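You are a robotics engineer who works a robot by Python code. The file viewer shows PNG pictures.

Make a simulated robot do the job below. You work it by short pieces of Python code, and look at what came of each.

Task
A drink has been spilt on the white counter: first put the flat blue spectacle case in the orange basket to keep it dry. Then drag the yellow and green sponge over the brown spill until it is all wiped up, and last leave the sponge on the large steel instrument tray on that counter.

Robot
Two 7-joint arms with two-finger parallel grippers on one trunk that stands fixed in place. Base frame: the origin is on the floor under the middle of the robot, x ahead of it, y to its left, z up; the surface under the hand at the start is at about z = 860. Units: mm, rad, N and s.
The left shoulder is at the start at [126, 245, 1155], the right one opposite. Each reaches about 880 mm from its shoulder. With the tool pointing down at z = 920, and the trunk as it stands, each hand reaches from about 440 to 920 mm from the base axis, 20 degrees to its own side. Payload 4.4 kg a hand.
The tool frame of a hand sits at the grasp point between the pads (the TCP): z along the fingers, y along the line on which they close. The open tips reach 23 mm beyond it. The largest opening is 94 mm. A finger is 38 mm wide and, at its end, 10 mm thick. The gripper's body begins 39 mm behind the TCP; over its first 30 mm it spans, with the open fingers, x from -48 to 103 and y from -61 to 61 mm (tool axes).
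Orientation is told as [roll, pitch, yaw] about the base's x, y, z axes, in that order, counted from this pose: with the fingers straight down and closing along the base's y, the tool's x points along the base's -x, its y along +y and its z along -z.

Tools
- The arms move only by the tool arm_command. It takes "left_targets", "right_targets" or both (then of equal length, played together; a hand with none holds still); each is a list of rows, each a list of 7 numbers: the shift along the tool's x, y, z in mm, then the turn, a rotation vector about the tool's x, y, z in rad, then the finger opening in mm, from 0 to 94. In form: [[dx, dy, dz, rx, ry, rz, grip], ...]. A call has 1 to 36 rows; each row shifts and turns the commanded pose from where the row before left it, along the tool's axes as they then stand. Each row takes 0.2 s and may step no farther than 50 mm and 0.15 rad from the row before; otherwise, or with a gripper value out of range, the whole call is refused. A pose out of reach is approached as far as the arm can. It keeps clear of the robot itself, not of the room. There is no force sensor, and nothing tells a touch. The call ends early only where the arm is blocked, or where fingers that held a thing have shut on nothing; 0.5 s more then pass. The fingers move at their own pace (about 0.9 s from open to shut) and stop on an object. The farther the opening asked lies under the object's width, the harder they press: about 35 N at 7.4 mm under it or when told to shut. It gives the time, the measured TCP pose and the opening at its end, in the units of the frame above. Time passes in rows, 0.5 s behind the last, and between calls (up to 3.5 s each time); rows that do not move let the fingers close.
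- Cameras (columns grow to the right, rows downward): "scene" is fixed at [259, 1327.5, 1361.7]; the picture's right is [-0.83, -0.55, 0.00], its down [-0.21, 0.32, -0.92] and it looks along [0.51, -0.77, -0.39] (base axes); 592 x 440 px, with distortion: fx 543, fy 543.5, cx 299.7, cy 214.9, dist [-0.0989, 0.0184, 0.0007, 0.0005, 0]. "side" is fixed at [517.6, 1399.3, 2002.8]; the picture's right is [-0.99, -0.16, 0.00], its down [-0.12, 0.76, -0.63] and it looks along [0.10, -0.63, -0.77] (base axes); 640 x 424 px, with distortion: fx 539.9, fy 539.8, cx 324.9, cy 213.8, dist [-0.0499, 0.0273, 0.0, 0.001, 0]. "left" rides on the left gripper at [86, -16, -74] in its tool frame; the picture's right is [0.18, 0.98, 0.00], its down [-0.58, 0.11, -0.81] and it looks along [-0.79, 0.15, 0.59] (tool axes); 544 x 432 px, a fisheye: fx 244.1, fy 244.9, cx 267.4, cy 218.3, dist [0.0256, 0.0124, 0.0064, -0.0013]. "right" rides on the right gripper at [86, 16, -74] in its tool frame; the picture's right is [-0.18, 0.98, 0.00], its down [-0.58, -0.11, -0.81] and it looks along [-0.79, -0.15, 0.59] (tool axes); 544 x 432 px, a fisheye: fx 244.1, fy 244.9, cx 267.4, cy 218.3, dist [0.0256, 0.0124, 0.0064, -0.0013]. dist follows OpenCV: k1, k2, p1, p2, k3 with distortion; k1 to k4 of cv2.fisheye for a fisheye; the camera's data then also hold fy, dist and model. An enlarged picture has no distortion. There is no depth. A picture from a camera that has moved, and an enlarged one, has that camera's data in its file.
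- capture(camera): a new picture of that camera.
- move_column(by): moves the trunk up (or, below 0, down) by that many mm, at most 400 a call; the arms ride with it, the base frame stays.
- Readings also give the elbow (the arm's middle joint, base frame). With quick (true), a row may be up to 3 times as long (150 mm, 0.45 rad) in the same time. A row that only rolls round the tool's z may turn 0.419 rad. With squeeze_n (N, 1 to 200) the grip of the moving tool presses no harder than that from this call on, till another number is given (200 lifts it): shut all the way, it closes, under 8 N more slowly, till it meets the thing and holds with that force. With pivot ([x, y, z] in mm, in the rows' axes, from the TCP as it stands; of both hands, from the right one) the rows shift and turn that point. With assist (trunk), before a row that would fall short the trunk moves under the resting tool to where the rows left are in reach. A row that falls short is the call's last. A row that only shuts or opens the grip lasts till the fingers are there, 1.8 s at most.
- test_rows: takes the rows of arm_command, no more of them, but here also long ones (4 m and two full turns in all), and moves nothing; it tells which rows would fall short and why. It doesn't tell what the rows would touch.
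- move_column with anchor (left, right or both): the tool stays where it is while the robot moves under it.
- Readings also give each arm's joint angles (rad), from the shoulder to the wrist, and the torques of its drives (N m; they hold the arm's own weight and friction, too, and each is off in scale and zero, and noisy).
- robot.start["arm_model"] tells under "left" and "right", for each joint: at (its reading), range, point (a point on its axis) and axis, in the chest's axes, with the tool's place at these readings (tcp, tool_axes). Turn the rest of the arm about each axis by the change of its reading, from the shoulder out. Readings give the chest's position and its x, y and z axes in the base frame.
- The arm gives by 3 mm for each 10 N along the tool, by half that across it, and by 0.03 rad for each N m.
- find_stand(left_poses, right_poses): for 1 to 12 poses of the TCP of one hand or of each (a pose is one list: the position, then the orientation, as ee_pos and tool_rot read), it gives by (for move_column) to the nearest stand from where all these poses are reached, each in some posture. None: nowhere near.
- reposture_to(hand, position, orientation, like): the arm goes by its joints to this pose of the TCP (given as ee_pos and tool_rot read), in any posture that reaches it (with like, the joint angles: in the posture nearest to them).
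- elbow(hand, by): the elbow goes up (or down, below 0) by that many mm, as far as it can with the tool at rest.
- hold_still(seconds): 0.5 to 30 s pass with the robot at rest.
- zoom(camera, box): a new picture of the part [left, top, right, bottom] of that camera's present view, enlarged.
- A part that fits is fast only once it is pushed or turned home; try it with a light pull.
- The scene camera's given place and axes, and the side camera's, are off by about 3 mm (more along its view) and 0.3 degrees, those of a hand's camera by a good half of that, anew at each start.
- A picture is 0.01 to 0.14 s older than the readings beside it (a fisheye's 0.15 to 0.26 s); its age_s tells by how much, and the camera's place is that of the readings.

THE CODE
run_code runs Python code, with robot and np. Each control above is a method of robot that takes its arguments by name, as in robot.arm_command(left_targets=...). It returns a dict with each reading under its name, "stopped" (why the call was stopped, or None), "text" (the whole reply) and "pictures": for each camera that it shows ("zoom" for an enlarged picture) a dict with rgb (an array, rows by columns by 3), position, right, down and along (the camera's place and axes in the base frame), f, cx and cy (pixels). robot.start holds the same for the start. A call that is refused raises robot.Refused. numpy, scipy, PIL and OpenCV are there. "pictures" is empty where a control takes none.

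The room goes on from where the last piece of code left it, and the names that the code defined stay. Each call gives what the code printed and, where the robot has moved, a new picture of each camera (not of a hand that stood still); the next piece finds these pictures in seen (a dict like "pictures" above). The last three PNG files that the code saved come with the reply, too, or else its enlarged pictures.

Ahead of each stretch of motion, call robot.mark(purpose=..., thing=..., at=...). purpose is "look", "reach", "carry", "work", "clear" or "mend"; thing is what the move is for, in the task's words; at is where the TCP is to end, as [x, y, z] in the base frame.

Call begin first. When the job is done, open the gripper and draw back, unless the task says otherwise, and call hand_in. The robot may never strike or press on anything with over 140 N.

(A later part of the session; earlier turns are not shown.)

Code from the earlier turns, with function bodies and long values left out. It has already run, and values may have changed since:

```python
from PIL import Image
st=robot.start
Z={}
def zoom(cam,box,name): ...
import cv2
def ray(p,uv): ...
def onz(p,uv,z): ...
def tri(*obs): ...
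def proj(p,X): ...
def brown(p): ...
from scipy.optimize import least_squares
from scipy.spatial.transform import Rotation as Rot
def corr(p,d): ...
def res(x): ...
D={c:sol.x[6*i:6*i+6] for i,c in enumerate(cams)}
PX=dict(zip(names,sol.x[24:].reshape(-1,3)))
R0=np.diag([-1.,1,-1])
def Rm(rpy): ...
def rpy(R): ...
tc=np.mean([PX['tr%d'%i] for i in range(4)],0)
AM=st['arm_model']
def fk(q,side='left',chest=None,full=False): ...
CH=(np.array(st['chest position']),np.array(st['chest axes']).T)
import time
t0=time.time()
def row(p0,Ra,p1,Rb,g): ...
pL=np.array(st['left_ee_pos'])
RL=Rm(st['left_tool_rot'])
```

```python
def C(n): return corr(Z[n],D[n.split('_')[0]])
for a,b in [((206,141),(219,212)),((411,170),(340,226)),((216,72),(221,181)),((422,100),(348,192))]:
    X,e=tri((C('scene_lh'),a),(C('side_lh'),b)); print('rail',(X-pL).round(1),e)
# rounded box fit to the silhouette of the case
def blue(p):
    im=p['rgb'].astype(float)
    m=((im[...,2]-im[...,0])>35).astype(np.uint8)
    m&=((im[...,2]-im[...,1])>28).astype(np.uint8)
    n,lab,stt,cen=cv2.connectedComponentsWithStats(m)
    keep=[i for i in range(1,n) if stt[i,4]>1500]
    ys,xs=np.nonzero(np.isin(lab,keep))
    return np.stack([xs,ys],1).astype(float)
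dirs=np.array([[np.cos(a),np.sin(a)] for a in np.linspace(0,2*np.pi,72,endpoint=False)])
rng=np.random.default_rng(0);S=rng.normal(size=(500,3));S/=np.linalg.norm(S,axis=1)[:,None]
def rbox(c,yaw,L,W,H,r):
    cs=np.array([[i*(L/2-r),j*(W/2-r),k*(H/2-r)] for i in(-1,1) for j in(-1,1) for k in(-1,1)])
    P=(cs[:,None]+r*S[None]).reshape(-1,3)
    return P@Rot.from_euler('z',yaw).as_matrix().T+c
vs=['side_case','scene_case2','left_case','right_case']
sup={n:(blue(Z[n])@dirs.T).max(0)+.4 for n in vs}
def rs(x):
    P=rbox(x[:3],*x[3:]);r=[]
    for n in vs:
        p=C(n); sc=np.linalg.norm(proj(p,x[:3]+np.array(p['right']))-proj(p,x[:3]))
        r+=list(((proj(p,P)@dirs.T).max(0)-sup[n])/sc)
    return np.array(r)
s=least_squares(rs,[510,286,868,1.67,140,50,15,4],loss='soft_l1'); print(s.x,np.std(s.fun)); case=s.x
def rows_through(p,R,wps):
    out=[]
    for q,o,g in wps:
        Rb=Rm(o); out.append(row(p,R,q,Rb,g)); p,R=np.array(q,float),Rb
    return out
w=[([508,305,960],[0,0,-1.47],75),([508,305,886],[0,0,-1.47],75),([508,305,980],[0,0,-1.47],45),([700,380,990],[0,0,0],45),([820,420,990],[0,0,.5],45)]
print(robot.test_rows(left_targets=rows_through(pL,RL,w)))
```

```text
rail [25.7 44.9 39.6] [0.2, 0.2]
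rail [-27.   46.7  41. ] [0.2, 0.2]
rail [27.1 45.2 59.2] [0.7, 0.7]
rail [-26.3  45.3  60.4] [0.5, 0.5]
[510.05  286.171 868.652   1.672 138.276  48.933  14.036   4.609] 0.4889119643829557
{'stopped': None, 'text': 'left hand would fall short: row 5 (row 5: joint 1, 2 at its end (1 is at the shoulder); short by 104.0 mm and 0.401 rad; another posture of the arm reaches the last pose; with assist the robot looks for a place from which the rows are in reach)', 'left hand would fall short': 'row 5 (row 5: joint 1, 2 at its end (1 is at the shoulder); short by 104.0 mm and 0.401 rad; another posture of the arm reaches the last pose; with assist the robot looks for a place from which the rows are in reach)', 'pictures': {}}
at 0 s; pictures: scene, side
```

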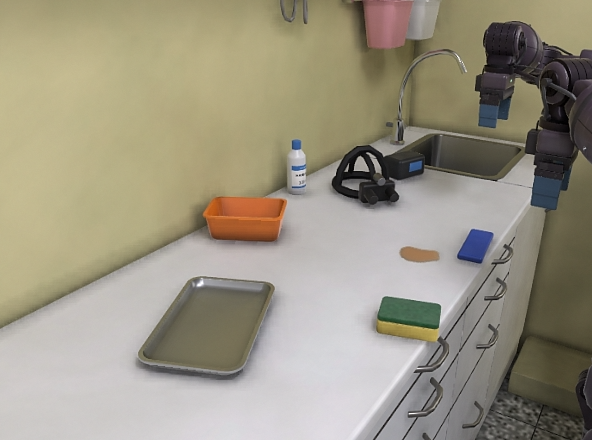

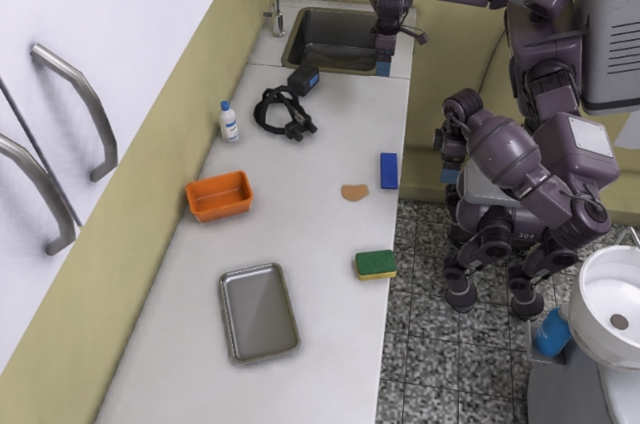

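```python
lim=np.array(AM['left']['range'])
def ik(p,R,q0,chest=None,ez=None,q1=None):
    def f(q):
        t,Rt,P,A=fk(q,chest=chest,full=True)
        r=list(t-p)+list(300*Rot.from_matrix(Rt@R.T).as_rotvec())+list(.05*(q-q0))
        if ez is not None: r.append(.1*(P[3,2]-ez))
        if q1 is not None: r.append(30*(q[0]-q1))
        return r
    q0=np.clip(q0,lim[:,0]+1e-3,lim[:,1]-1e-3)
    s=least_squares(f,q0,bounds=(lim[:,0],lim[:,1]))
    return s.x,np.linalg.norm(s.fun[:6]),fk(s.x,chest=chest,full=True)[2][3]
q=np.array(st['left_joint angles'])
for z in [980,886]:
  for tilt in [0,.15]:
    print('z',z,'tilt',tilt)
    for q1 in [-.2,0,.2,.4,.6,.8,1.0,1.2,1.4,1.6,1.8]:
        qq,e,el=ik(np.array([508,305,z]),Rm([0,-tilt,-1.47]),np.array([q1,1.1,.7,2.1,1.7,-1.5,0]),q1=q1)
        print(qq,round(e,1),el.round())
```

```text
z 980 tilt 0
[ 0.696  1.095 -0.16   2.259  1.345 -2.007 -0.508] 3.9 [300. 549. 999.]
[ 0.7    1.096 -0.164  2.258  1.346 -2.007 -0.506] 3.1 [301. 549. 999.]
[ 0.704  1.097 -0.168  2.257  1.348 -2.007 -0.504] 2.2 [ 302.  549. 1000.]
[ 0.708  1.098 -0.172  2.256  1.35  -2.007 -0.502] 1.3 [ 303.  549. 1001.]
[ 0.712  1.1   -0.176  2.255  1.351 -2.007 -0.499] 0.5 [ 304.  549. 1002.]
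[ 0.8    1.307 -0.368  2.259  1.453 -1.781 -0.458] 0.0 [ 302.  576. 1073.]
[ 1.     1.487 -0.667  2.27   1.534 -1.561 -0.44 ] 0.0 [ 303.  585. 1146.]
[ 1.2    1.565 -0.922  2.278  1.569 -1.444 -0.437] 0.0 [ 305.  583. 1186.]
[ 1.4    1.604 -1.164  2.284  1.588 -1.362 -0.437] 0.0 [ 308.  579. 1213.]
[ 1.6    1.623 -1.4    2.288  1.601 -1.294 -0.438] 0.0 [ 310.  574. 1235.]
[ 1.8    1.626 -1.635  2.289  1.612 -1.232 -0.44 ] 0.0 [ 313.  568. 1256.]
z 980 tilt 0.15
[ 0.619  0.991 -0.012  2.246  1.364 -2.007 -0.571] 3.0 [285. 535. 962.]
[ 0.622  0.992 -0.015  2.244  1.365 -2.007 -0.57 ] 2.3 [286. 535. 962.]
[ 0.625  0.993 -0.018  2.243  1.366 -2.007 -0.568] 1.6 [287. 535. 963.]
[ 0.628  0.994 -0.02   2.242  1.368 -2.007 -0.566] 0.8 [288. 535. 963.]
[ 0.631  0.995 -0.023  2.241  1.369 -2.007 -0.565] 0.1 [288. 535. 964.]
[ 0.8    1.464 -0.444  2.251  1.584 -1.495 -0.516] 0.0 [ 280.  593. 1123.]
[ 1.     1.585 -0.718  2.261  1.638 -1.342 -0.521] 0.0 [ 283.  593. 1174.]
[ 1.2    1.641 -0.963  2.269  1.664 -1.254 -0.528] 0.0 [ 285.  589. 1204.]
[ 1.4    1.67  -1.199  2.275  1.679 -1.19  -0.534] 0.0 [ 288.  585. 1225.]
[ 1.6    1.683 -1.431  2.278  1.689 -1.137 -0.54 ] 0.0 [ 290.  581. 1242.]
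[ 1.8    1.684 -1.662  2.278  1.698 -1.087 -0.547] 0.0 [ 293.  576. 1259.]
z 886 tilt 0
[ 0.52   0.876 -0.152  2.201  1.013 -2.007 -0.697] 2.7 [258. 511. 915.]
[ 0.523  0.877 -0.155  2.2    1.015 -2.007 -0.694] 1.9 [259. 511. 915.]
[ 0.526  0.879 -0.158  2.199  1.017 -2.007 -0.692] 1.2 [260. 511. 916.]
[ 0.529  0.881 -0.161  2.198  1.019 -2.007 -0.689] 0.5 [261. 511. 917.]
[ 0.6    1.102 -0.344  2.201  1.162 -1.791 -0.569] 0.0 [274. 553. 985.]
[ 0.8    1.341 -0.671  2.212  1.289 -1.517 -0.47 ] 0.0 [ 296.  579. 1075.]
[ 1.     1.441 -0.938  2.22   1.338 -1.37  -0.43 ] 0.0 [ 311.  580. 1124.]
[ 1.2    1.491 -1.188  2.226  1.366 -1.264 -0.405] 0.0 [ 322.  576. 1159.]
[ 1.4    1.514 -1.431  2.229  1.384 -1.175 -0.386] 0.0 [ 332.  570. 1187.]
[ 1.6    1.515 -1.672  2.229  1.399 -1.091 -0.369] 0.0 [ 342.  562. 1212.]
[ 1.8    1.496 -1.915  2.227  1.415 -1.003 -0.353] 0.0 [ 353.  551. 1238.]
z 886 tilt 0.15
[ 0.464  0.765 -0.01   2.188  1.038 -2.007 -0.79 ] 2.1 [240. 488. 884.]
[ 0.466  0.766 -0.012  2.187  1.039 -2.007 -0.789] 1.5 [241. 488. 884.]
[ 0.468  0.767 -0.014  2.186  1.041 -2.007 -0.787] 0.8 [242. 488. 885.]
[ 0.47   0.769 -0.016  2.185  1.042 -2.007 -0.785] 0.2 [242. 488. 885.]
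[ 0.6    1.256 -0.412  2.192  1.319 -1.512 -0.58 ] 0.0 [ 265.  579. 1033.]
[ 0.8    1.433 -0.715  2.202  1.401 -1.294 -0.532] 0.0 [ 283.  589. 1104.]
[ 1.     1.512 -0.975  2.21   1.438 -1.17  -0.511] 0.0 [ 296.  588. 1144.]
[ 1.2    1.552 -1.221  2.216  1.459 -1.079 -0.498] 0.0 [ 307.  583. 1173.]
[ 1.4    1.569 -1.462  2.218  1.475 -1.001 -0.489] 0.0 [ 316.  577. 1197.]
[ 1.6    1.568 -1.701  2.218  1.489 -0.927 -0.481] 0.0 [ 325.  570. 1219.]
[ 1.8    1.55  -1.942  2.215  1.505 -0.848 -0.473] 0.0 [ 336.  560. 1242.]
at 0 s; pictures: none, as the robot has not moved
```

```python
yawC=case[3]-np.pi; TILT=.2; BACK=22
fw=np.array([np.cos(yawC),np.sin(yawC),0])
gC=np.array([case[0],case[1],860.5+2+26.3])-BACK*fw
RC=Rm([0,-TILT,yawC])
pre=gC-RC[:,2]*75
qq,e,el=ik(pre,RC,np.array([.9,1.45,-.6,2.2,1.5,-1.4,-.5]),q1=.8)
print(gC,pre,yawC,qq,e,el)
q0=np.array(st['left_joint angles'])
for s_ in np.linspace(0,1,11):
    t,Rt,P,A=fk(q0+(qq-q0)*s_,full=True); print(t.round(),rpy(Rt),P[3].round())
```

```text
[507.829 308.058 888.8  ] [506.324 322.882 962.305] -1.4696544877739073 [ 0.8    1.59  -0.566  2.232  1.637 -1.292 -0.607] 5.992869144626165e-06 [ 261.19   600.405 1161.542]
[ 369.  428. 1072.] [-0.001  0.001 -0.001] [ 103.  617. 1116.]
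[ 389.  412. 1059.] [-0.047 -0.011 -0.166] [ 124.  618. 1113.]
[ 407.  396. 1046.] [-0.083 -0.032 -0.328] [ 145.  618. 1112.]
[ 424.  381. 1035.] [-0.106 -0.06  -0.484] [ 164.  617. 1112.]
[ 439.  367. 1023.] [-0.119 -0.09  -0.636] [ 183.  615. 1115.]
[ 453.  354. 1012.] [-0.119 -0.12  -0.784] [ 200.  613. 1119.]
[ 465.  343. 1002.] [-0.11  -0.148 -0.929] [ 216.  611. 1126.]
[477. 334. 991.] [-0.092 -0.171 -1.069] [ 230.  608. 1133.]
[487. 328. 981.] [-0.066 -0.188 -1.206] [ 242.  606. 1142.]
[497. 324. 972.] [-0.035 -0.198 -1.34 ] [ 253.  603. 1151.]
[506. 323. 962.] [-0.   -0.2  -1.47] [ 261.  600. 1162.]
at 0 s; pictures: none, as the robot has not moved
```

```python
qq,e,el=ik(pre,RC,np.array([.9,1.45,-.6,2.2,1.5,-1.4,-.5]),q1=.85)
robot.mark(purpose="reach",thing="flat blue spectacle case",at=[float(v) for v in gC])
r=robot.reposture_to(hand='left',position=[float(v) for v in pre],orientation=[0,-TILT,float(yawC)],like=[float(v) for v in qq])
print(r['text']); last=r
```

```text
t: 3.5
left_ee_pos: [506.4, 323.3, 962.4]
left_tool_rot: [0.0, -0.199, -1.469]
left_grip_width: 94.0
left_joint angles: [0.853, 1.611, -0.635, 2.236, 1.646, -1.262, -0.606]
left_joint torques: [8.18, 14.96, 9.17, 0.77, 0.2, -0.06, 0.2]
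left_elbow: [261.5, 601.4, 1171.1]
right_ee_pos: [560.2, 70.2, 1101.6]
right_tool_rot: [0.001, -0.002, 0.002]
right_grip_width: 94.1
right_joint angles: [1.824, 0.539, -1.023, 1.735, -1.536, 1.822, -1.557]
right_joint torques: [24.72, 8.42, 8.62, 0.82, -0.02, -0.13, -0.02]
right_elbow: [534.1, -262.4, 1175.9]
trunk travel left (down, up): [-167.0, 222.0]
chest position: [111.7, -0.6, 1158.5]
chest axes: [[0.9496, 0.0, -0.3135], [0.0001, 1.0, 0.0001], [0.3135, -0.0001, 0.9496]]
at 4 s; pictures: scene, left, side
```

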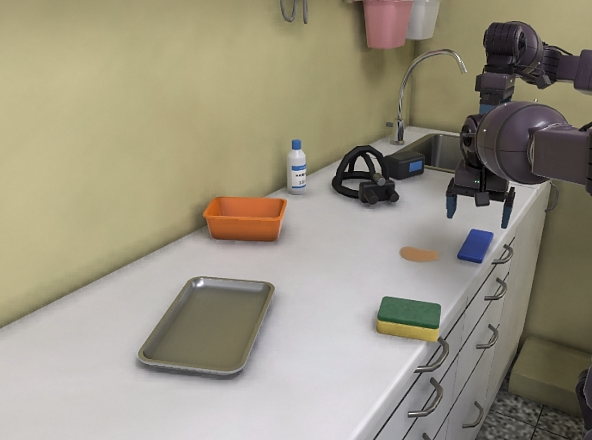

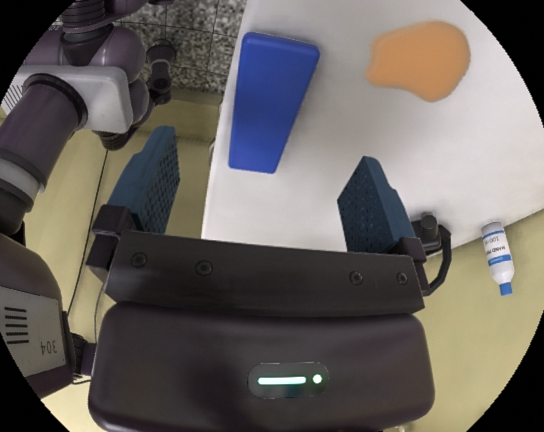

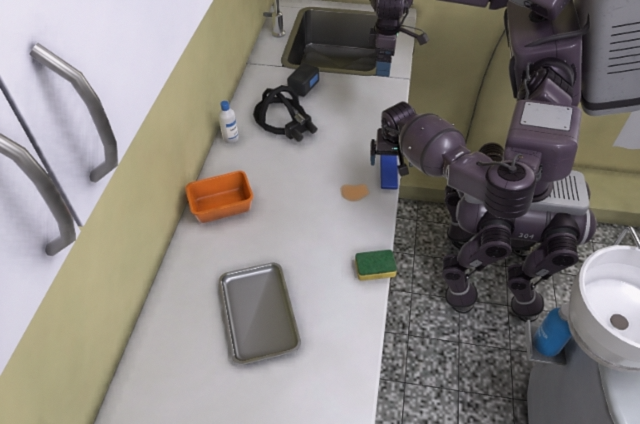

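```python
Z['left_pre']=seen['left']
p=zoom('left',[200,15,340,190],'left_case3')
print(seen['left']['position'], np.array(last['left_ee_pos'])+Rm(last['left_tool_rot'])@[86,-16,-74])
print(Rm(last['left_tool_rot']).T@(seen['left']['position']-np.array(last['left_ee_pos'])), RL.T@(st['pictures']['left']['position']-pL))
im=p['rgb'].copy()
h=cv2.convexHull(proj(p,rbox(case[:3],*case[3:])).astype(np.float32))
cv2.polylines(im,[h.round().astype(np.int32)],True,(255,0,0),1)
Image.fromarray(im).save('ov.png')
sp_=(blue(p)@dirs.T).max(0)+.4
def rs2(x):
    return (proj(p,rbox(x[:3],x[3],case[4],x[4],x[5],case[7]))@dirs.T).max(0)-sp_
s=least_squares(rs2,np.r_[case[:4],49,14]);print(s.x,np.std(s.fun))
c,cont=brown(seen['left'])
for z in [857,860,863]:
    P=np.array([onz(seen['left'],q,z) for q in cont])[:,:2].astype(np.float32)
    M=cv2.moments(P); print(z,M['m10']/M['m00'],M['m01']/M['m00'],M['m00'],P.min(0),P.max(0))
```

```text
left_case3 {'position': array([ 479.2,  421.7, 1017.4]), 'right': array([ 0.96 ,  0.28 , -0.035]), 'down': array([ 0.149, -0.398,  0.905]), 'along': array([ 0.239, -0.874, -0.423]), 'f': 559.0, 'cx': 263.6, 'cy': 608.5, 'age_s': 0.171, 'rgb': (544, 544, 3)}
[ 479.2  421.7 1017.4] [ 480.429  420.094 1017.938]
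[ 87.795 -17.06  -73.813] [ 88.385 -14.715 -73.315]
[508.641 290.359 866.329   1.667  49.356  13.218] 0.3521111904720015
857 600.8422050248698 381.7154765353218 4111.658806866966 [558.279 347.316] [640.989 417.244]
860 598.5670987740651 382.46331601606977 3959.294243024662 [556.8   348.708] [637.963 417.328]
863 596.2919974636395 383.2111551210074 3809.806513988413 [555.321 350.099] [634.937 417.411]
at 4 s; pictures: left_case3.png, ov.png
```

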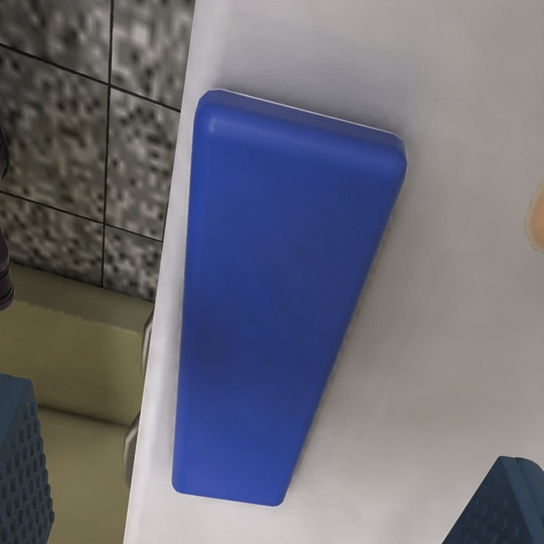

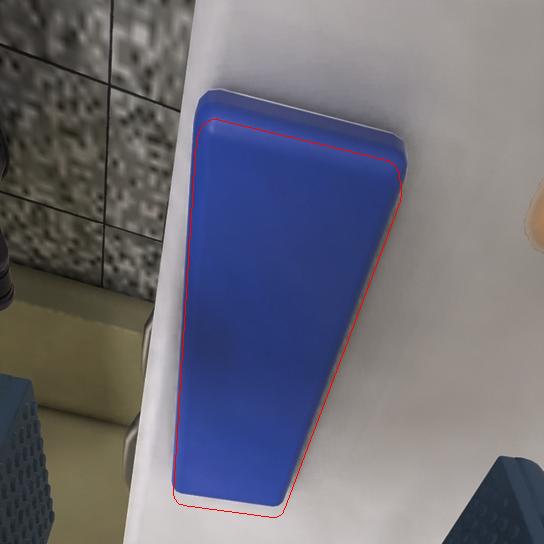

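```python
from scipy.spatial.transform import Slerp
from scipy.ndimage import gaussian_filter1d
cmd={'p':pre.copy(),'R':RC.copy(),'g':94.}
def plan(wps,v=35,w=.11,blend=0,n=None,start=None):
    """wps: (pos,R,grip). Eased, corner-blended rows."""
    s0=start or cmd
    P=np.array([s0['p']]+[np.array(a,float) for a,_,_ in wps]);Rs=Rot.from_matrix(np.array([s0['R']]+[b for _,b,_ in wps]));G=[s0['g']]+[g for _,_,g in wps]
    d=[max(np.linalg.norm(P[i+1]-P[i])/v,(Rs[i].inv()*Rs[i+1]).magnitude()/w,1e-3) for i in range(len(wps))]
    T=np.r_[0,np.cumsum(d)]
    u=np.linspace(0,T[-1],600)
    PP=np.stack([np.interp(u,T,P[:,k]) for k in range(3)],1)
    if blend:
        sg=blend/v/(u[1]-u[0]);ext=np.r_[2*PP[0]-PP[:0:-1],PP,2*PP[-1]-PP[-2::-1]]
        PP=gaussian_filter1d(ext,sg,axis=0)[599:1199]
    n=n or int(np.ceil(T[-1]+2))
    sp=np.minimum(1,np.minimum(np.arange(1,n+1),np.arange(n,0,-1))/3.);ts=np.minimum(np.cumsum(sp)/sp.sum()*T[-1],T[-1])
    sl=Slerp(T,Rs);rows=[];p,R=s0['p'],s0['R'];path=[]
    for t in ts:
        q=np.array([np.interp(t,u,PP[:,k]) for k in range(3)]);Rb=sl(t).as_matrix()
        g=G[min(int(np.searchsorted(T,t-1e-9)),len(G)-1)]
        rows.append([float(a) for a in row(p,R,q,Rb,g)]);p,R=q,Rb;path.append((q,Rb))
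    return rows,{'p':p,'R':R,'g':G[-1]},path
def show(r):
    for k in ['stopped','t','left_ee_pos','left_tool_rot','left_grip_width','left_joint angles','left_joint torques','left_elbow','chest position']: print(k,r.get(k))
def go(wps,**kw):
    global last
    extra={k:kw.pop(k) for k in ['squeeze_n','assist'] if k in kw}
    rows,end,_=plan(wps,**kw)
    t=robot.test_rows(left_targets=rows)
    if 'fall short' in t['text'] and 'assist' not in extra: print('NOT RUN',t['text']); return None
    last=robot.arm_command(left_targets=rows,**extra); cmd.update(end); show(last); return last
def grip(g,**kw):
    global last
    last=robot.arm_command(left_targets=[[0,0,0,0,0,0,g]],**kw); cmd['g']=g; show(last); return last
gC=np.array([509.6,286.6,888.8])-BACK*fw
r=go([(gC,RC,72)],v=20)
print(r['text'] if r else '')
```

```text
stopped None
t 5.2
left_ee_pos [506.5, 309.4, 889.1]
left_tool_rot [0.003, -0.198, -1.472]
left_grip_width 72.3
left_joint angles [0.796, 1.475, -0.726, 2.201, 1.449, -1.218, -0.567]
left_joint torques [8.24, 15.15, 9.18, 2.33, 0.05, -0.05, 0.29]
left_elbow [275.3, 595.3, 1116.6]
chest position [111.9, -0.5, 1158.5]
t: 5.2
left_ee_pos: [506.5, 309.4, 889.1]
left_tool_rot: [0.003, -0.198, -1.472]
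left_grip_width: 72.3
left_joint angles: [0.796, 1.475, -0.726, 2.201, 1.449, -1.218, -0.567]
left_joint torques: [8.24, 15.15, 9.18, 2.33, 0.05, -0.05, 0.29]
left_elbow: [275.3, 595.3, 1116.6]
right_ee_pos: [560.5, 70.3, 1101.4]
right_tool_rot: [0.001, -0.002, 0.0]
right_grip_width: 94.1
right_joint angles: [1.824, 0.539, -1.023, 1.735, -1.536, 1.82, -1.557]
right_joint torques: [24.13, 7.41, 9.19, 0.49, -0.16, 0.1, 0.06]
right_elbow: [534.1, -262.4, 1175.9]
left joints allow a turn about the tool's z of: [2.443, -3.491]
trunk travel left (down, up): [-167.0, 222.0]
chest position: [111.9, -0.5, 1158.5]
chest axes: [[0.9495, 0.0, -0.3137], [0.0, 1.0, 0.0], [0.3137, 0.0, 0.9495]]
at 5 s; pictures: scene, left, side
```

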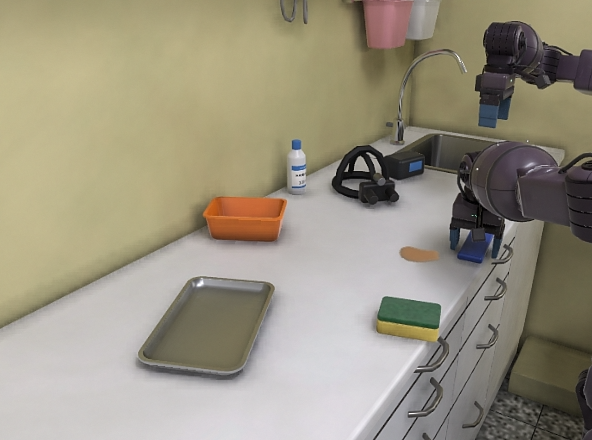

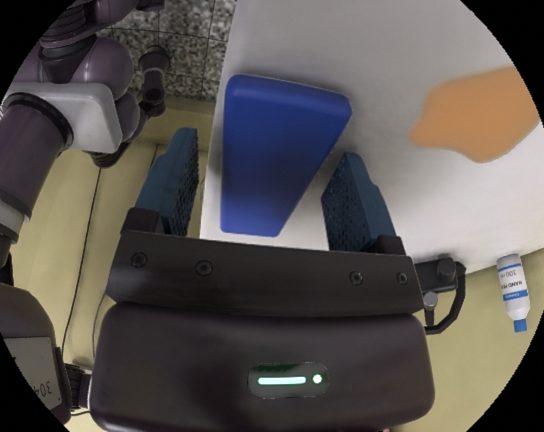

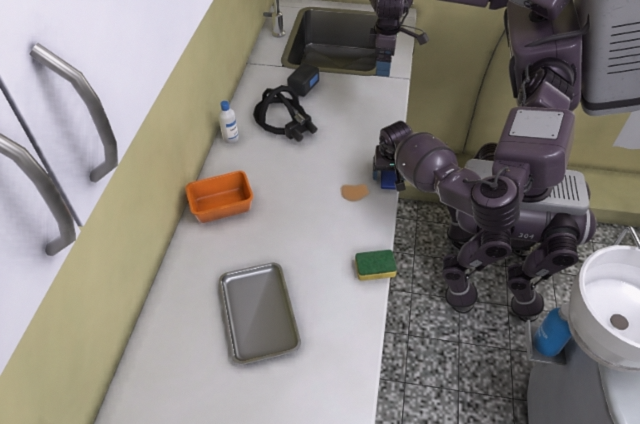

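```python
p=zoom('scene',[440,215,515,272],'scene_g')
Z['left_g']=seen['left']
p=zoom('left',[195,55,375,250],'left_g2')
sp_=(blue(p)@dirs.T).max(0)+.4
```

```text
scene_g {'position': array([ 259. , 1327.5, 1361.7]), 'right': array([-0.834, -0.551,  0.   ]), 'down': array([-0.213,  0.322, -0.922]), 'along': array([ 0.509, -0.77 , -0.386]), 'f': 4144.4, 'cx': -1077.9, 'cy': 0.7, 'age_s': 0.1, 'rgb': (444, 592, 3)}
left_g2 {'position': array([478.2, 406.7, 944.8]), 'right': array([ 0.96 ,  0.278, -0.033]), 'down': array([ 0.147, -0.4  ,  0.905]), 'along': array([ 0.238, -0.874, -0.424]), 'f': 562.2, 'cx': 217.4, 'cy': 465.9, 'age_s': 0.181, 'rgb': (544, 544, 3)}
at 5 s; pictures: scene_g.png, left_g2.png
```

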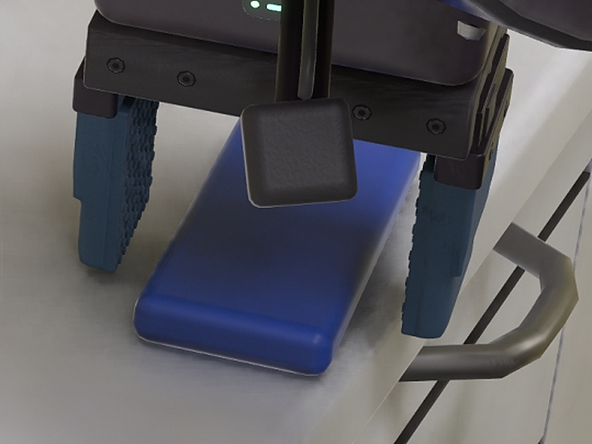

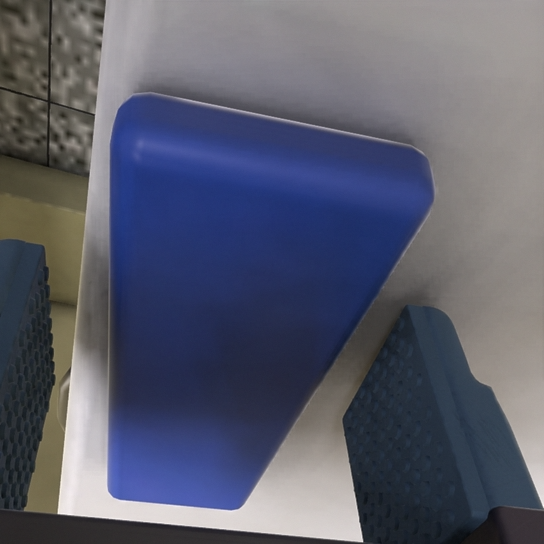

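```python
r=grip(0,squeeze_n=30)
if 44<r['left_grip_width']<53:
    yawB=.503; fb=np.array([np.cos(yawB),np.sin(yawB),0]); RB=Rm([0,-TILT,yawB])
    gB=np.array([955,488.7,893])-BACK*fb
    robot.mark(purpose="carry",thing="flat blue spectacle case",at=[float(v) for v in gB])
    r=go([(gC+[0,0,55],RC,0),([740,405,975],RB,0)],v=30,w=.13,blend=12)
```

```text
stopped None
t 6.4
left_ee_pos [506.5, 309.4, 889.1]
left_tool_rot [0.003, -0.198, -1.472]
left_grip_width 49.0
left_joint angles [0.796, 1.473, -0.726, 2.201, 1.447, -1.218, -0.567]
left_joint torques [8.14, 15.58, 9.31, 2.37, 0.03, 0.01, 0.27]
left_elbow [275.3, 595.3, 1116.6]
chest position [111.9, -0.5, 1158.4]
stopped stopped in row 11 (left hand): the held thing left the tool; the commanded pose is now the measured one
t 8.9
left_ee_pos [610.9, 352.6, 957.5]
left_tool_rot [-0.001, -0.199, -0.585]
left_grip_width 17.1
left_joint angles [0.981, 1.438, -0.682, 1.96, 1.456, -1.342, 0.164]
left_joint torques [10.03, 14.94, 10.56, 1.26, -0.01, 0.06, 0.16]
left_elbow [310.2, 580.6, 1128.8]
chest position [109.9, 0.8, 1160.2]
at 9 s; pictures: scene, left, side
```

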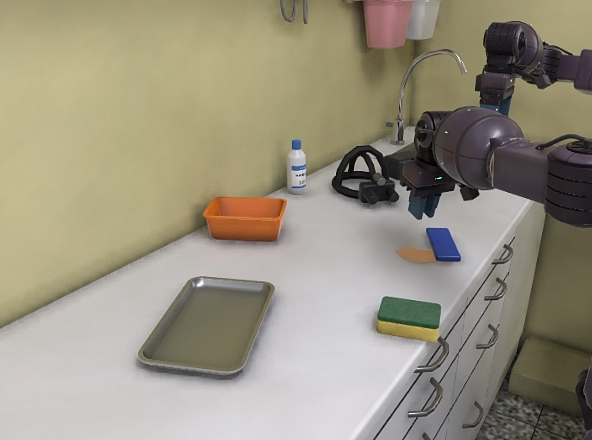

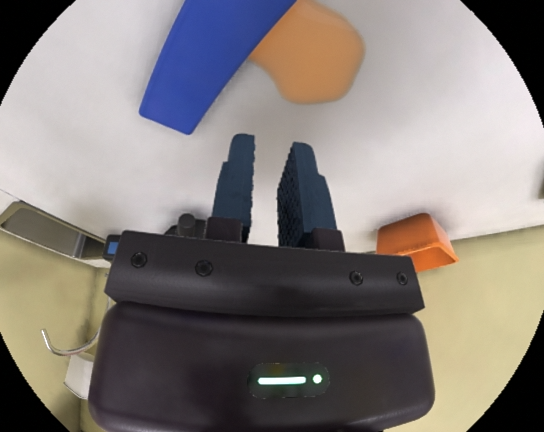

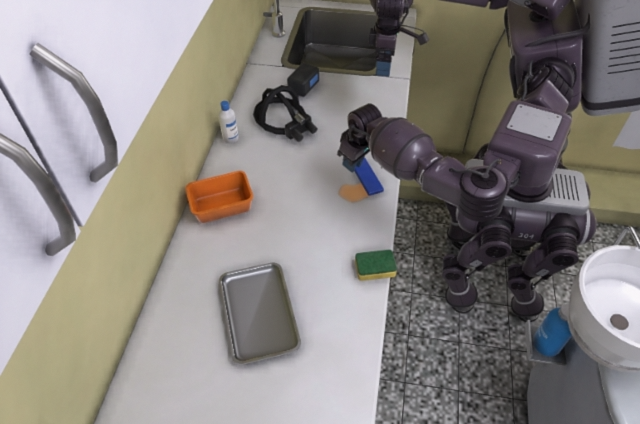

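```python
cmd.update(p=np.array(last['left_ee_pos']),R=Rm(last['left_tool_rot']),g=0)
r=robot.capture(camera='left'); print(r['text']); Z['left_d']=r['pictures']['left']
zoom('side',[325,145,405,210],'side_c4')
zoom('scene',[390,215,475,275],'scene_c4')
zoom('left',[120,0,390,170],'left_c4')
```

```text
taken
side_c4 {'position': array([ 517.6, 1399.3, 2002.8]), 'right': array([-0.987, -0.162,  0.   ]), 'down': array([-0.125,  0.764, -0.633]), 'along': array([ 0.102, -0.625, -0.774]), 'f': 3502.6, 'cx': 59.5, 'cy': 447.2, 'age_s': 0.114, 'rgb': (422, 640, 3)}
scene_c4 {'position': array([ 259. , 1327.5, 1361.7]), 'right': array([-0.834, -0.551,  0.   ]), 'down': array([-0.213,  0.322, -0.922]), 'along': array([ 0.509, -0.77 , -0.386]), 'f': 3706.8, 'cx': -618.1, 'cy': 14.6, 'age_s': 0.113, 'rgb': (444, 592, 3)}
left_c4 {'position': array([ 519.1,  393.3, 1013.9]), 'right': array([ 0.392,  0.919, -0.037]), 'down': array([ 0.403, -0.135,  0.905]), 'along': array([ 0.827, -0.37 , -0.423]), 'f': 326.3, 'cx': 303.5, 'cy': 528.6, 'age_s': 0.161, 'rgb': (544, 544, 3)}
at 9 s; pictures: side_c4.png, scene_c4.png, left_c4.png
```

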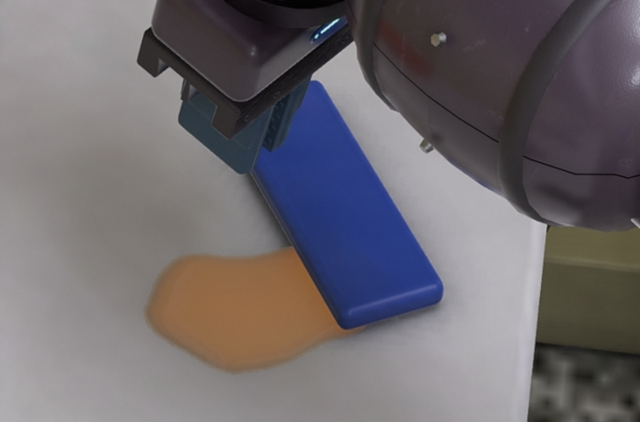

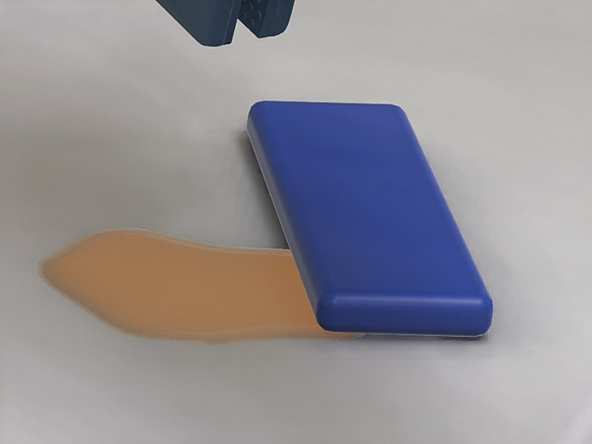

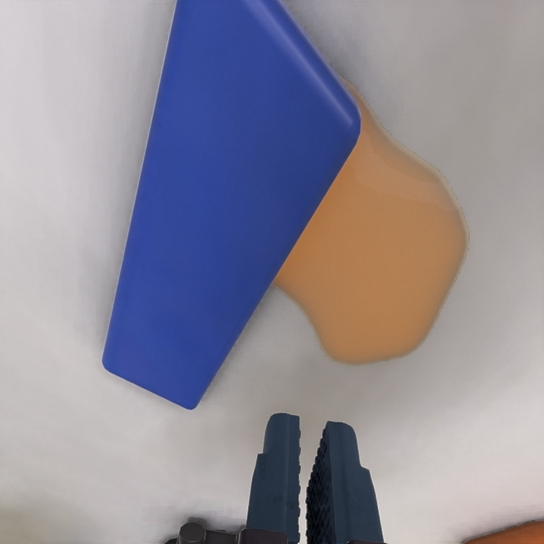

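```python
reads={'left_case':([369.3,427.9,1073.1],[0.001,0,-.001]),'left_case3':([506.4,323.3,962.4],[0,-.199,-1.469]),'left_g2':([506.5,309.4,889.1],[.003,-.198,-1.472]),'left_c4':([610.9,352.6,957.5],[-.001,-.199,-.585])}
for n,(p_,o_) in reads.items():
    R=Rm(o_);p=Z[n]; print(n,R.T@(p['position']-p_),R.T@p['right'],R.T@p['along'])
def corrH(n,d):
    R=Rm(reads[n][1]); return corr(Z[n],np.r_[R@d[:3],R@d[3:]])
vs=['side_case','scene_case2','right_case','left_case','left_case3','left_g2']
sup={n:(blue(Z[n])@dirs.T).max(0)+.4 for n in vs}
def rs3(x):
    P=rbox(x[:3],*x[3:8]);r=[]
    for n in vs:
        p=corrH(n,x[8:14]) if n in reads else C(n)
        sc=np.linalg.norm(proj(p,x[:3]+np.array(p['right']))-proj(p,x[:3]))
        wt=1 if n in('left_case3','left_g2') else .4
        r+=list(wt*((proj(p,P)@dirs.T).max(0)-sup[n])/sc)
    return np.r_[np.array(r)/2,x[8:11]/1.7,x[11:14]/.003]
s=least_squares(rs3,np.r_[case,np.zeros(6)],x_scale=[1,1,1,.01,1,1,1,1,1,1,1,.003,.003,.003]);print(s.x,s.cost);HE=s.x[8:];case1=s.x[:8]
# fingertip corners in the hand camera, in the tool frame
for n,uv,yy in [('left_g2',(406,305),36.1),('left_g2',(343,414),36.1),('left_g2',(43,243),-36.1),('left_case',(316,199),-47),('left_case',(340,346),-47)]:
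    p=corrH(n,HE);o,d=ray(p,uv);R=Rm(reads[n][1]);o=R.T@(o-reads[n][0]);d=R.T@d
    print(n,uv,o+d*(yy-o[1])/d[1], o+d*(23-o[2])/d[2])
p=C('scene_g');R=Rm(reads['left_g2'][1]);t=np.array(reads['left_g2'][0])
print(proj(p,np.array([t+R@[19,y,23] for y in(46,36,-36,-46)])))
print(proj(p,np.array([t+R@[-19,y,23] for y in(36,)])))
```

```text
left_case [ 88.385 -14.715 -73.315] [0.185 0.983 0.003] [-0.792  0.147  0.592]
left_case3 [ 87.795 -17.06  -73.813] [ 0.184  0.983 -0.002] [-0.792  0.149  0.592]
left_g2 [ 86.714 -18.342 -74.263] [ 0.185  0.983 -0.   ] [-0.792  0.149  0.592]
left_c4 [ 85.906 -16.835 -74.843] [ 0.184  0.983 -0.   ] [-0.793  0.149  0.591]
[510.053 286.832 868.55    1.672 140.121  49.379  13.228   5.653  -2.341
   2.939   0.024   0.006  -0.006  -0.001] 25.098118777328995
left_g2 (406, 305) [18.275 36.1   21.316] [17.11  37.008 23.   ]
left_g2 (343, 414) [-17.343  36.1    22.122] [-18.269  36.569  23.   ]
left_g2 (43, 243) [ 21.097 -36.1    17.618] [ 17.39  -37.313  23.   ]
left_case (316, 199) [ 13.789 -47.     30.48 ] [ 18.997 -44.461  23.   ]
left_case (340, 346) [-26.486 -47.     30.862] [-17.992 -44.341  23.   ]
[[ 81.281 270.559]
 [118.947 278.544]
 [399.029 337.918]
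 [439.209 346.436]]
[[153.755 199.773]]
at 9 s; pictures: none, as the robot has not moved
```

```python
cR=np.array([.184,.9829,0]);cA=np.array([-.7922,.1485,.5919]);cR/=np.linalg.norm(cR);cA-=cR*(cA@cR);cA/=np.linalg.norm(cA);cD=np.cross(cA,cR)
def handcam(pic,pos,rot,d):
    R=Rm(rot);q=dict(pic);Q=R@Rot.from_rotvec(d[3:]).as_matrix()
    q['position']=np.array(pos)+R@(np.array([86,-16,-74])+d[:3]);q['right']=Q@cR;q['down']=Q@cD;q['along']=Q@cA
    return q
def corrH(n,d): return handcam(Z[n],*reads[n],d)
s=least_squares(rs3,np.r_[case,np.zeros(6)],x_scale=[1,1,1,.01,1,1,1,1,1,1,1,.003,.003,.003]);print(s.x,s.cost);HE=s.x[8:];case1=s.x[:8]
for he in [HE,np.zeros(6)]:
  for n,uv,yy in [('left_g2',(406,305),36.1),('left_g2',(343,414),36.1),('left_g2',(43,243),-36.1),('left_case',(316,199),-47),('left_case',(340,346),-47),('left_sponge',(180,225),47),('left_sponge',(35,448),47)]:
    p=handcam(Z[n],[0,0,0],[0,0,0],he);o,d=ray(p,uv);o=R0.T@o;d=R0.T@d
    print(n,uv,yy, o+d*(23-o[2])/d[2])
supn=(blue(Z['scene_c4'])@dirs.T).max(0)+.4
supl=(blue(Z['left_c4'])@dirs.T).max(0)+.4
sups=(blue(Z['side_c4'])@dirs.T).max(0)+.4
ml=dirs[:,1]>-.1; ms=(dirs[:,0]>-.2)&(dirs[:,1]>-.3)
def rs4(x):
    P=rbox(x[:3],x[3],*case1[4:]);r=[]
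    for p,su,m in [(C('scene_c4'),supn,np.ones(72,bool)),(corrH('left_c4',HE),supl,ml),(C('side_c4'),sups,ms)]:
        sc=np.linalg.norm(proj(p,x[:3]+np.array(p['right']))-proj(p,x[:3]))
        r+=list((((proj(p,P)@dirs.T).max(0)-su)/sc)[m])
    return np.array(r)
s=least_squares(rs4,[570,320,868,2.2],loss='soft_l1');print(s.x,np.std(s.fun));case2=s.x
```

```text
[510.171 286.608 868.585   1.671 139.045  49.182  12.791   4.839  -1.924
   0.681  -0.516   0.     -0.002  -0.001] 4.865130004380804
left_g2 (406, 305) 36.1 [16.972 37.791 23.   ]
left_g2 (343, 414) 36.1 [-18.371  37.281  23.   ]
left_g2 (43, 243) -36.1 [ 17.519 -36.67   23.   ]
left_case (316, 199) -47 [ 16.956 -47.426  23.   ]
left_case (340, 346) -47 [-20.132 -47.267  23.   ]
left_sponge (180, 225) 47 [17.158 48.813 23.   ]
left_sponge (35, 448) 47 [-19.945  48.884  23.   ]
left_g2 (406, 305) 36.1 [19.492 36.696 23.   ]
left_g2 (343, 414) 36.1 [-15.529  36.094  23.   ]
left_g2 (43, 243) -36.1 [ 20.162 -37.262  23.   ]
left_case (316, 199) -47 [ 19.622 -47.942  23.   ]
left_case (340, 346) -47 [-17.116 -47.81   23.   ]
left_sponge (180, 225) 47 [19.657 47.648 23.   ]
left_sponge (35, 448) 47 [-17.109  47.609  23.   ]
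[571.716 318.993 868.87    2.095] 0.2853617925193667
at 9 s; pictures: none, as the robot has not moved
```

```python
for tilt in [0,.08]:
  for back in [0,5,10,15]:
    for z in [890,955]:
        q=np.array([955,488.7,z])-back*fb
        t=robot.test_rows(left_targets=[row(cmd['p'],cmd['R'],q,Rm([0,-tilt,yawB]),40)])
        print(tilt,back,z,t['text'][30:230])
```

```text
0 0 890 w 1 (row 1: the arm is stretched; short by 114.0 mm and 0.332 rad; no clear posture reaches the last pose from here; with assist the robot looks for a place from which the rows are in reach)
0 0 955 w 1 (row 1: the arm is stretched; short by 108.0 mm and 0.314 rad; no clear posture reaches the last pose from here; with assist the robot looks for a place from which the rows are in reach)
0 5 890 w 1 (row 1: the arm is stretched; short by 109.0 mm and 0.332 rad; no clear posture reaches the last pose from here; with assist the robot looks for a place from which the rows are in reach)
0 5 955 w 1 (row 1: the arm is stretched; short by 103.0 mm and 0.314 rad; no clear posture reaches the last pose from here; with assist the robot looks for a place from which the rows are in reach)
0 10 890 w 1 (row 1: the arm is stretched; short by 105.0 mm and 0.314 rad; the last pose is in reach with the trunk moved by -150.0 mm; with assist the robot looks for a place from which the rows are in reach
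0 10 955 w 1 (row 1: the arm is stretched; short by 98.0 mm and 0.297 rad; no clear posture reaches the last pose from here; with assist the robot looks for a place from which the rows are in reach)
0 15 890 w 1 (row 1: the arm is stretched; short by 100.0 mm and 0.314 rad; the last pose is in reach with the trunk moved by -150.0 mm; with assist the robot looks for a place from which the rows are in reach
0 15 955 w 1 (row 1: the arm is stretched; short by 94.0 mm and 0.297 rad; the last pose is in reach with the trunk moved by -150.0 mm; with assist the robot looks for a place from which the rows are in reach)
0.08 0 890 w 1 (row 1: the arm is stretched; short by 105.0 mm and 0.314 rad; the last pose is in reach with the trunk moved by -150.0 mm; with assist the robot looks for a place from which the rows are in reach
0.08 0 955 w 1 (row 1: the arm is stretched; short by 99.0 mm and 0.297 rad; the last pose is in reach with the trunk moved by -150.0 mm; with assist the robot looks for a place from which the rows are in reach)
0.08 5 890 w 1 (row 1: the arm is stretched; short by 100.0 mm and 0.297 rad; the last pose is in reach with the trunk moved by -150.0 mm; with assist the robot looks for a place from which the rows are in reach
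0.08 5 955 w 1 (row 1: the arm is stretched; short by 94.0 mm and 0.279 rad; the last pose is in reach with the trunk moved by -150.0 mm; with assist the robot looks for a place from which the rows are in reach)
0.08 10 890 w 1 (row 1: the arm is stretched; short by 96.0 mm and 0.297 rad; the last pose is in reach with the trunk moved by -150.0 mm; with assist the robot looks for a place from which the rows are in reach)
0.08 10 955 w 1 (row 1: the arm is stretched; short by 89.0 mm and 0.279 rad; the last pose is in reach with the trunk moved by -150.0 mm; with assist the robot looks for a place from which the rows are in reach)
0.08 15 890 w 1 (row 1: the arm is stretched; short by 90.0 mm and 0.279 rad; the last pose is in reach with the trunk moved by -150.0 mm; with assist the robot looks for a place from which the rows are in reach)
0.08 15 955 w 1 (row 1: the arm is stretched; short by 84.0 mm and 0.262 rad; the last pose is in reach with the trunk moved by -150.0 mm; with assist the robot looks for a place from which the rows are in reach)
at 9 s; pictures: scene, left, side
```

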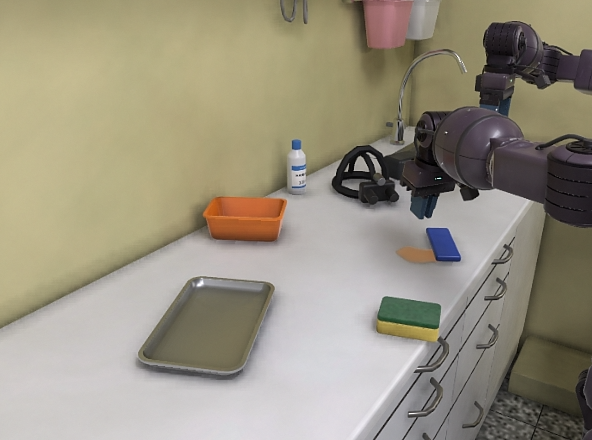

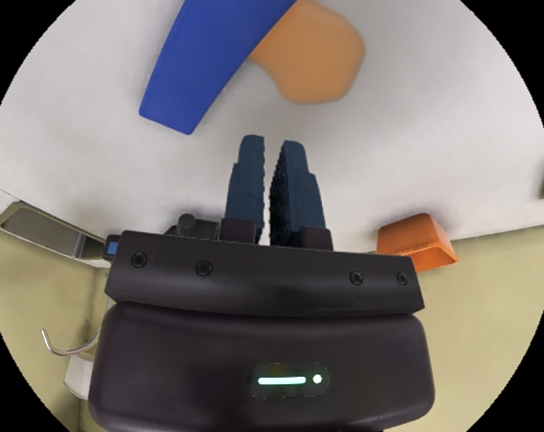

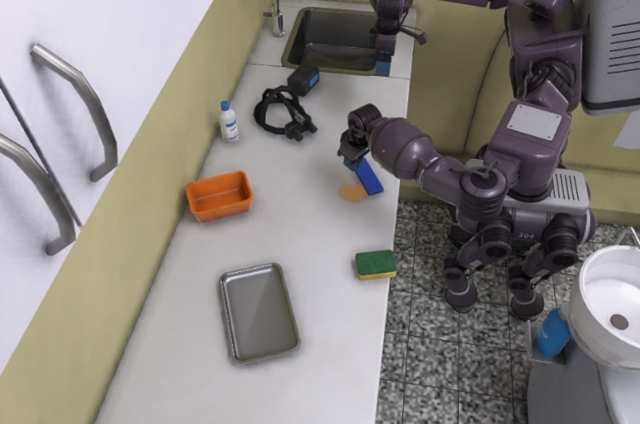

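```python
yawC=case2[3]-np.pi; fw=np.array([np.cos(yawC),np.sin(yawC),0]); RC=Rm([0,0,yawC])
gC=np.array([case2[0],case2[1],883.8])-1*fw
robot.mark(purpose="mend",thing="flat blue spectacle case",at=[float(v) for v in gC])
r=go([(gC+[0,0,45],RC,64),(gC,RC,64)],v=14,w=.09,blend=6)
p=zoom('scene',[390,205,475,275],'scene_g3')
```

```text
stopped None
t 11.8
left_ee_pos [570.5, 319.4, 885.5]
left_tool_rot [0.001, 0.0, -1.045]
left_grip_width 63.8
left_joint angles [0.984, 1.318, -0.829, 2.004, 1.34, -1.466, -0.159]
left_joint torques [10.5, 13.98, 10.07, 2.45, -0.08, -0.11, 0.28]
left_elbow [331.8, 566.5, 1090.6]
chest position [110.1, 0.7, 1160.2]
scene_g3 {'position': array([ 259. , 1327.5, 1361.7]), 'right': array([-0.834, -0.551,  0.   ]), 'down': array([-0.213,  0.322, -0.922]), 'along': array([ 0.509, -0.77 , -0.386]), 'f': 3412.3, 'cx': -545.4, 'cy': 62.9, 'age_s': 0.102, 'rgb': (444, 592, 3)}
at 12 s; pictures: scene, left, side, scene_g3.png
```

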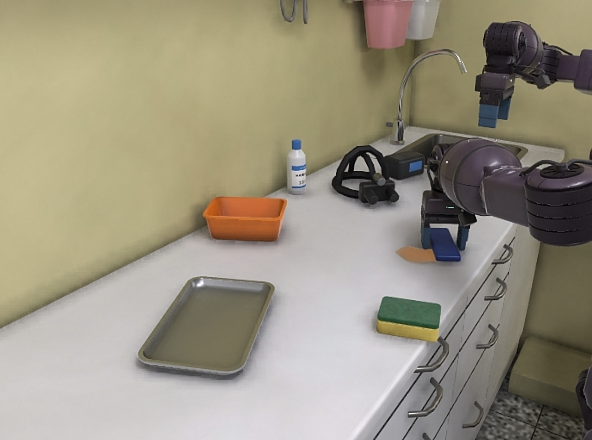

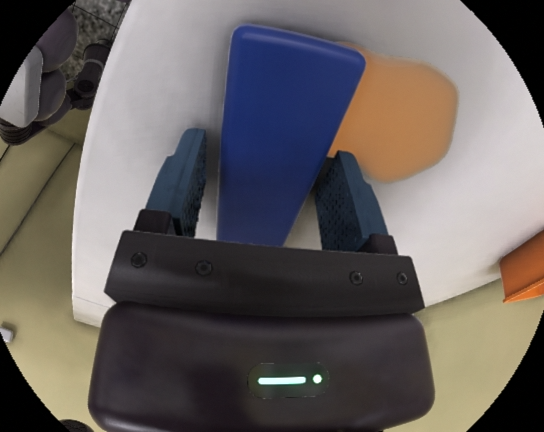

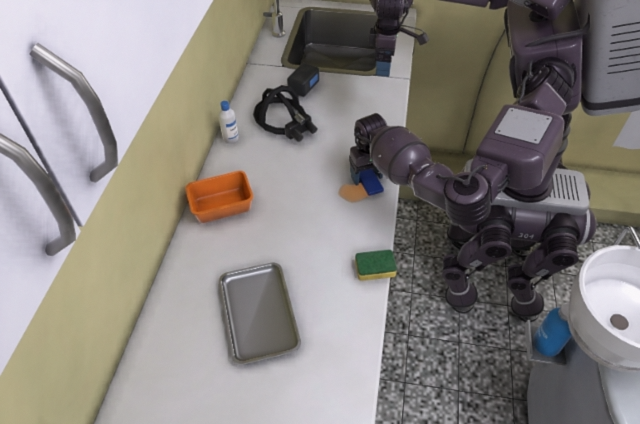

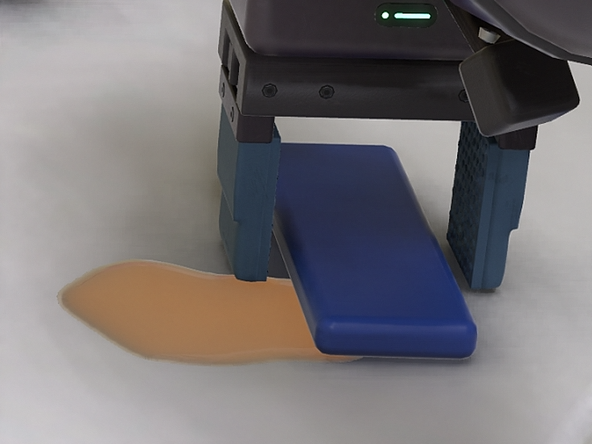

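```python
def fitcase(name,guess):
    p=zoom('left',[185,10,385,250],name)
    pc=handcam(p,last['left_ee_pos'],last['left_tool_rot'],HE)
    su=(blue(p)@dirs.T).max(0)+.4
    m=dirs[:,1]<.02; m|=(dirs[:,0]>0)&(dirs[:,1]<.4)
    def f(x):
        P=rbox(x[:3],x[3],*case1[4:]); return ((proj(pc,P)@dirs.T).max(0)-su)[m]
    s=least_squares(f,guess,loss='soft_l1'); 
    im=p['rgb'].copy();h=cv2.convexHull(proj(pc,rbox(s.x[:3],s.x[3],*case1[4:])).astype(np.float32))
    cv2.polylines(im,[h.round().astype(np.int32)],True,(255,0,0),1);Image.fromarray(im).save('ov.png')
    return s.x,np.std(s.fun)
print(fitcase('left_g3',case2))
```

```text
left_g3 {'position': array([513.9, 384.8, 958.6]), 'right': array([ 0.758,  0.652, -0.002]), 'down': array([ 0.388, -0.449,  0.805]), 'along': array([ 0.524, -0.611, -0.594]), 'f': 406.0, 'cx': 226.0, 'cy': 486.9, 'age_s': 0.184, 'rgb': (544, 544, 3)}
(array([571.925, 318.3  , 868.109,   2.096]), np.float64(0.44407637033682096))
at 12 s; pictures: left_g3.png, ov.png
```

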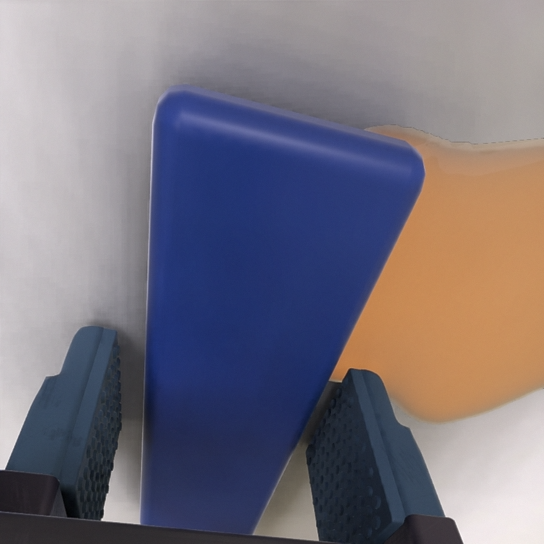

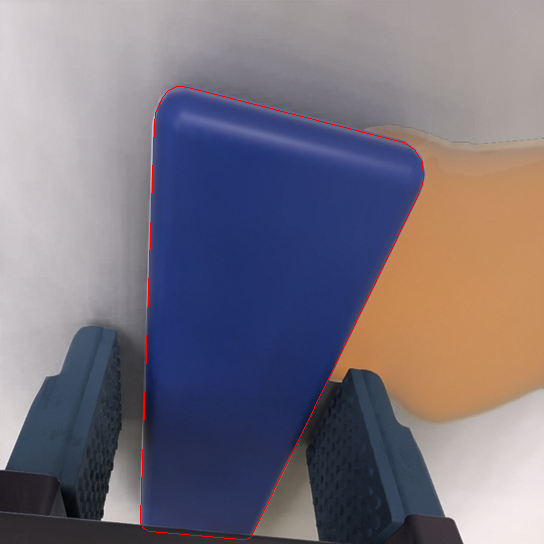

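```python
last=robot.arm_command(left_targets=[[-1,0,2,0,0,0,64],[0,0,0,0,0,0,0],[0,0,0,0,0,0,0],[0,0,0,0,0,0,0]],squeeze_n=200); show(last)
cmd.update(p=np.array([571.1,318.9,883.4]),g=0)
print(fitcase('left_g4',case2))
r=go([(cmd['p']+[0,0,30],RC,0)],v=12)
print(fitcase('left_g5',case2+[0,0,30,0]))
p=zoom('scene',[390,195,475,270],'scene_g5')
```

```text
stopped None
t 13.2
left_ee_pos [571.6, 318.3, 882.6]
left_tool_rot [0.0, 0.001, -1.048]
left_grip_width 48.5
left_joint angles [0.983, 1.316, -0.829, 2.002, 1.337, -1.463, -0.161]
left_joint torques [9.85, 13.64, 9.25, 2.23, 0.02, 0.0, 0.22]
left_elbow [328.4, 566.3, 1091.0]
chest position [109.9, 0.6, 1160.2]
left_g4 {'position': array([512.9, 385.7, 956.3]), 'right': array([0.758, 0.652, 0.001]), 'down': array([ 0.386, -0.45 ,  0.806]), 'along': array([ 0.525, -0.611, -0.592]), 'f': 406.0, 'cx': 226.0, 'cy': 486.9, 'age_s': 0.164, 'rgb': (544, 544, 3)}
(array([572.531, 317.515, 867.582,   2.091]), np.float64(0.6082222688861152))
stopped None
t 14.5
left_ee_pos [571.3, 318.3, 912.8]
left_tool_rot [0.002, 0.0, -1.046]
left_grip_width 48.5
left_joint angles [1.012, 1.346, -0.798, 2.028, 1.389, -1.503, -0.154]
left_joint torques [10.83, 14.15, 10.15, 1.91, 0.11, -0.21, 0.22]
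left_elbow [330.4, 568.7, 1103.6]
chest position [110.1, 0.7, 1160.2]
left_g5 {'position': array([513.5, 385.6, 987. ]), 'right': array([0.759, 0.651, 0.002]), 'down': array([ 0.384, -0.45 ,  0.807]), 'along': array([ 0.526, -0.612, -0.591]), 'f': 406.0, 'cx': 226.0, 'cy': 486.9, 'age_s': 0.192, 'rgb': (544, 544, 3)}
(array([572.198, 317.666, 897.541,   2.094]), np.float64(0.41541545960534))
scene_g5 {'position': array([ 259. , 1327.5, 1361.7]), 'right': array([-0.834, -0.551,  0.   ]), 'down': array([-0.213,  0.322, -0.922]), 'along': array([ 0.509, -0.77 , -0.386]), 'f': 3182.7, 'cx': -488.8, 'cy': 117.9, 'age_s': 0.111, 'rgb': (444, 592, 3)}
at 15 s; pictures: scene, left, side, left_g5.png, ov.png, scene_g5.png
```

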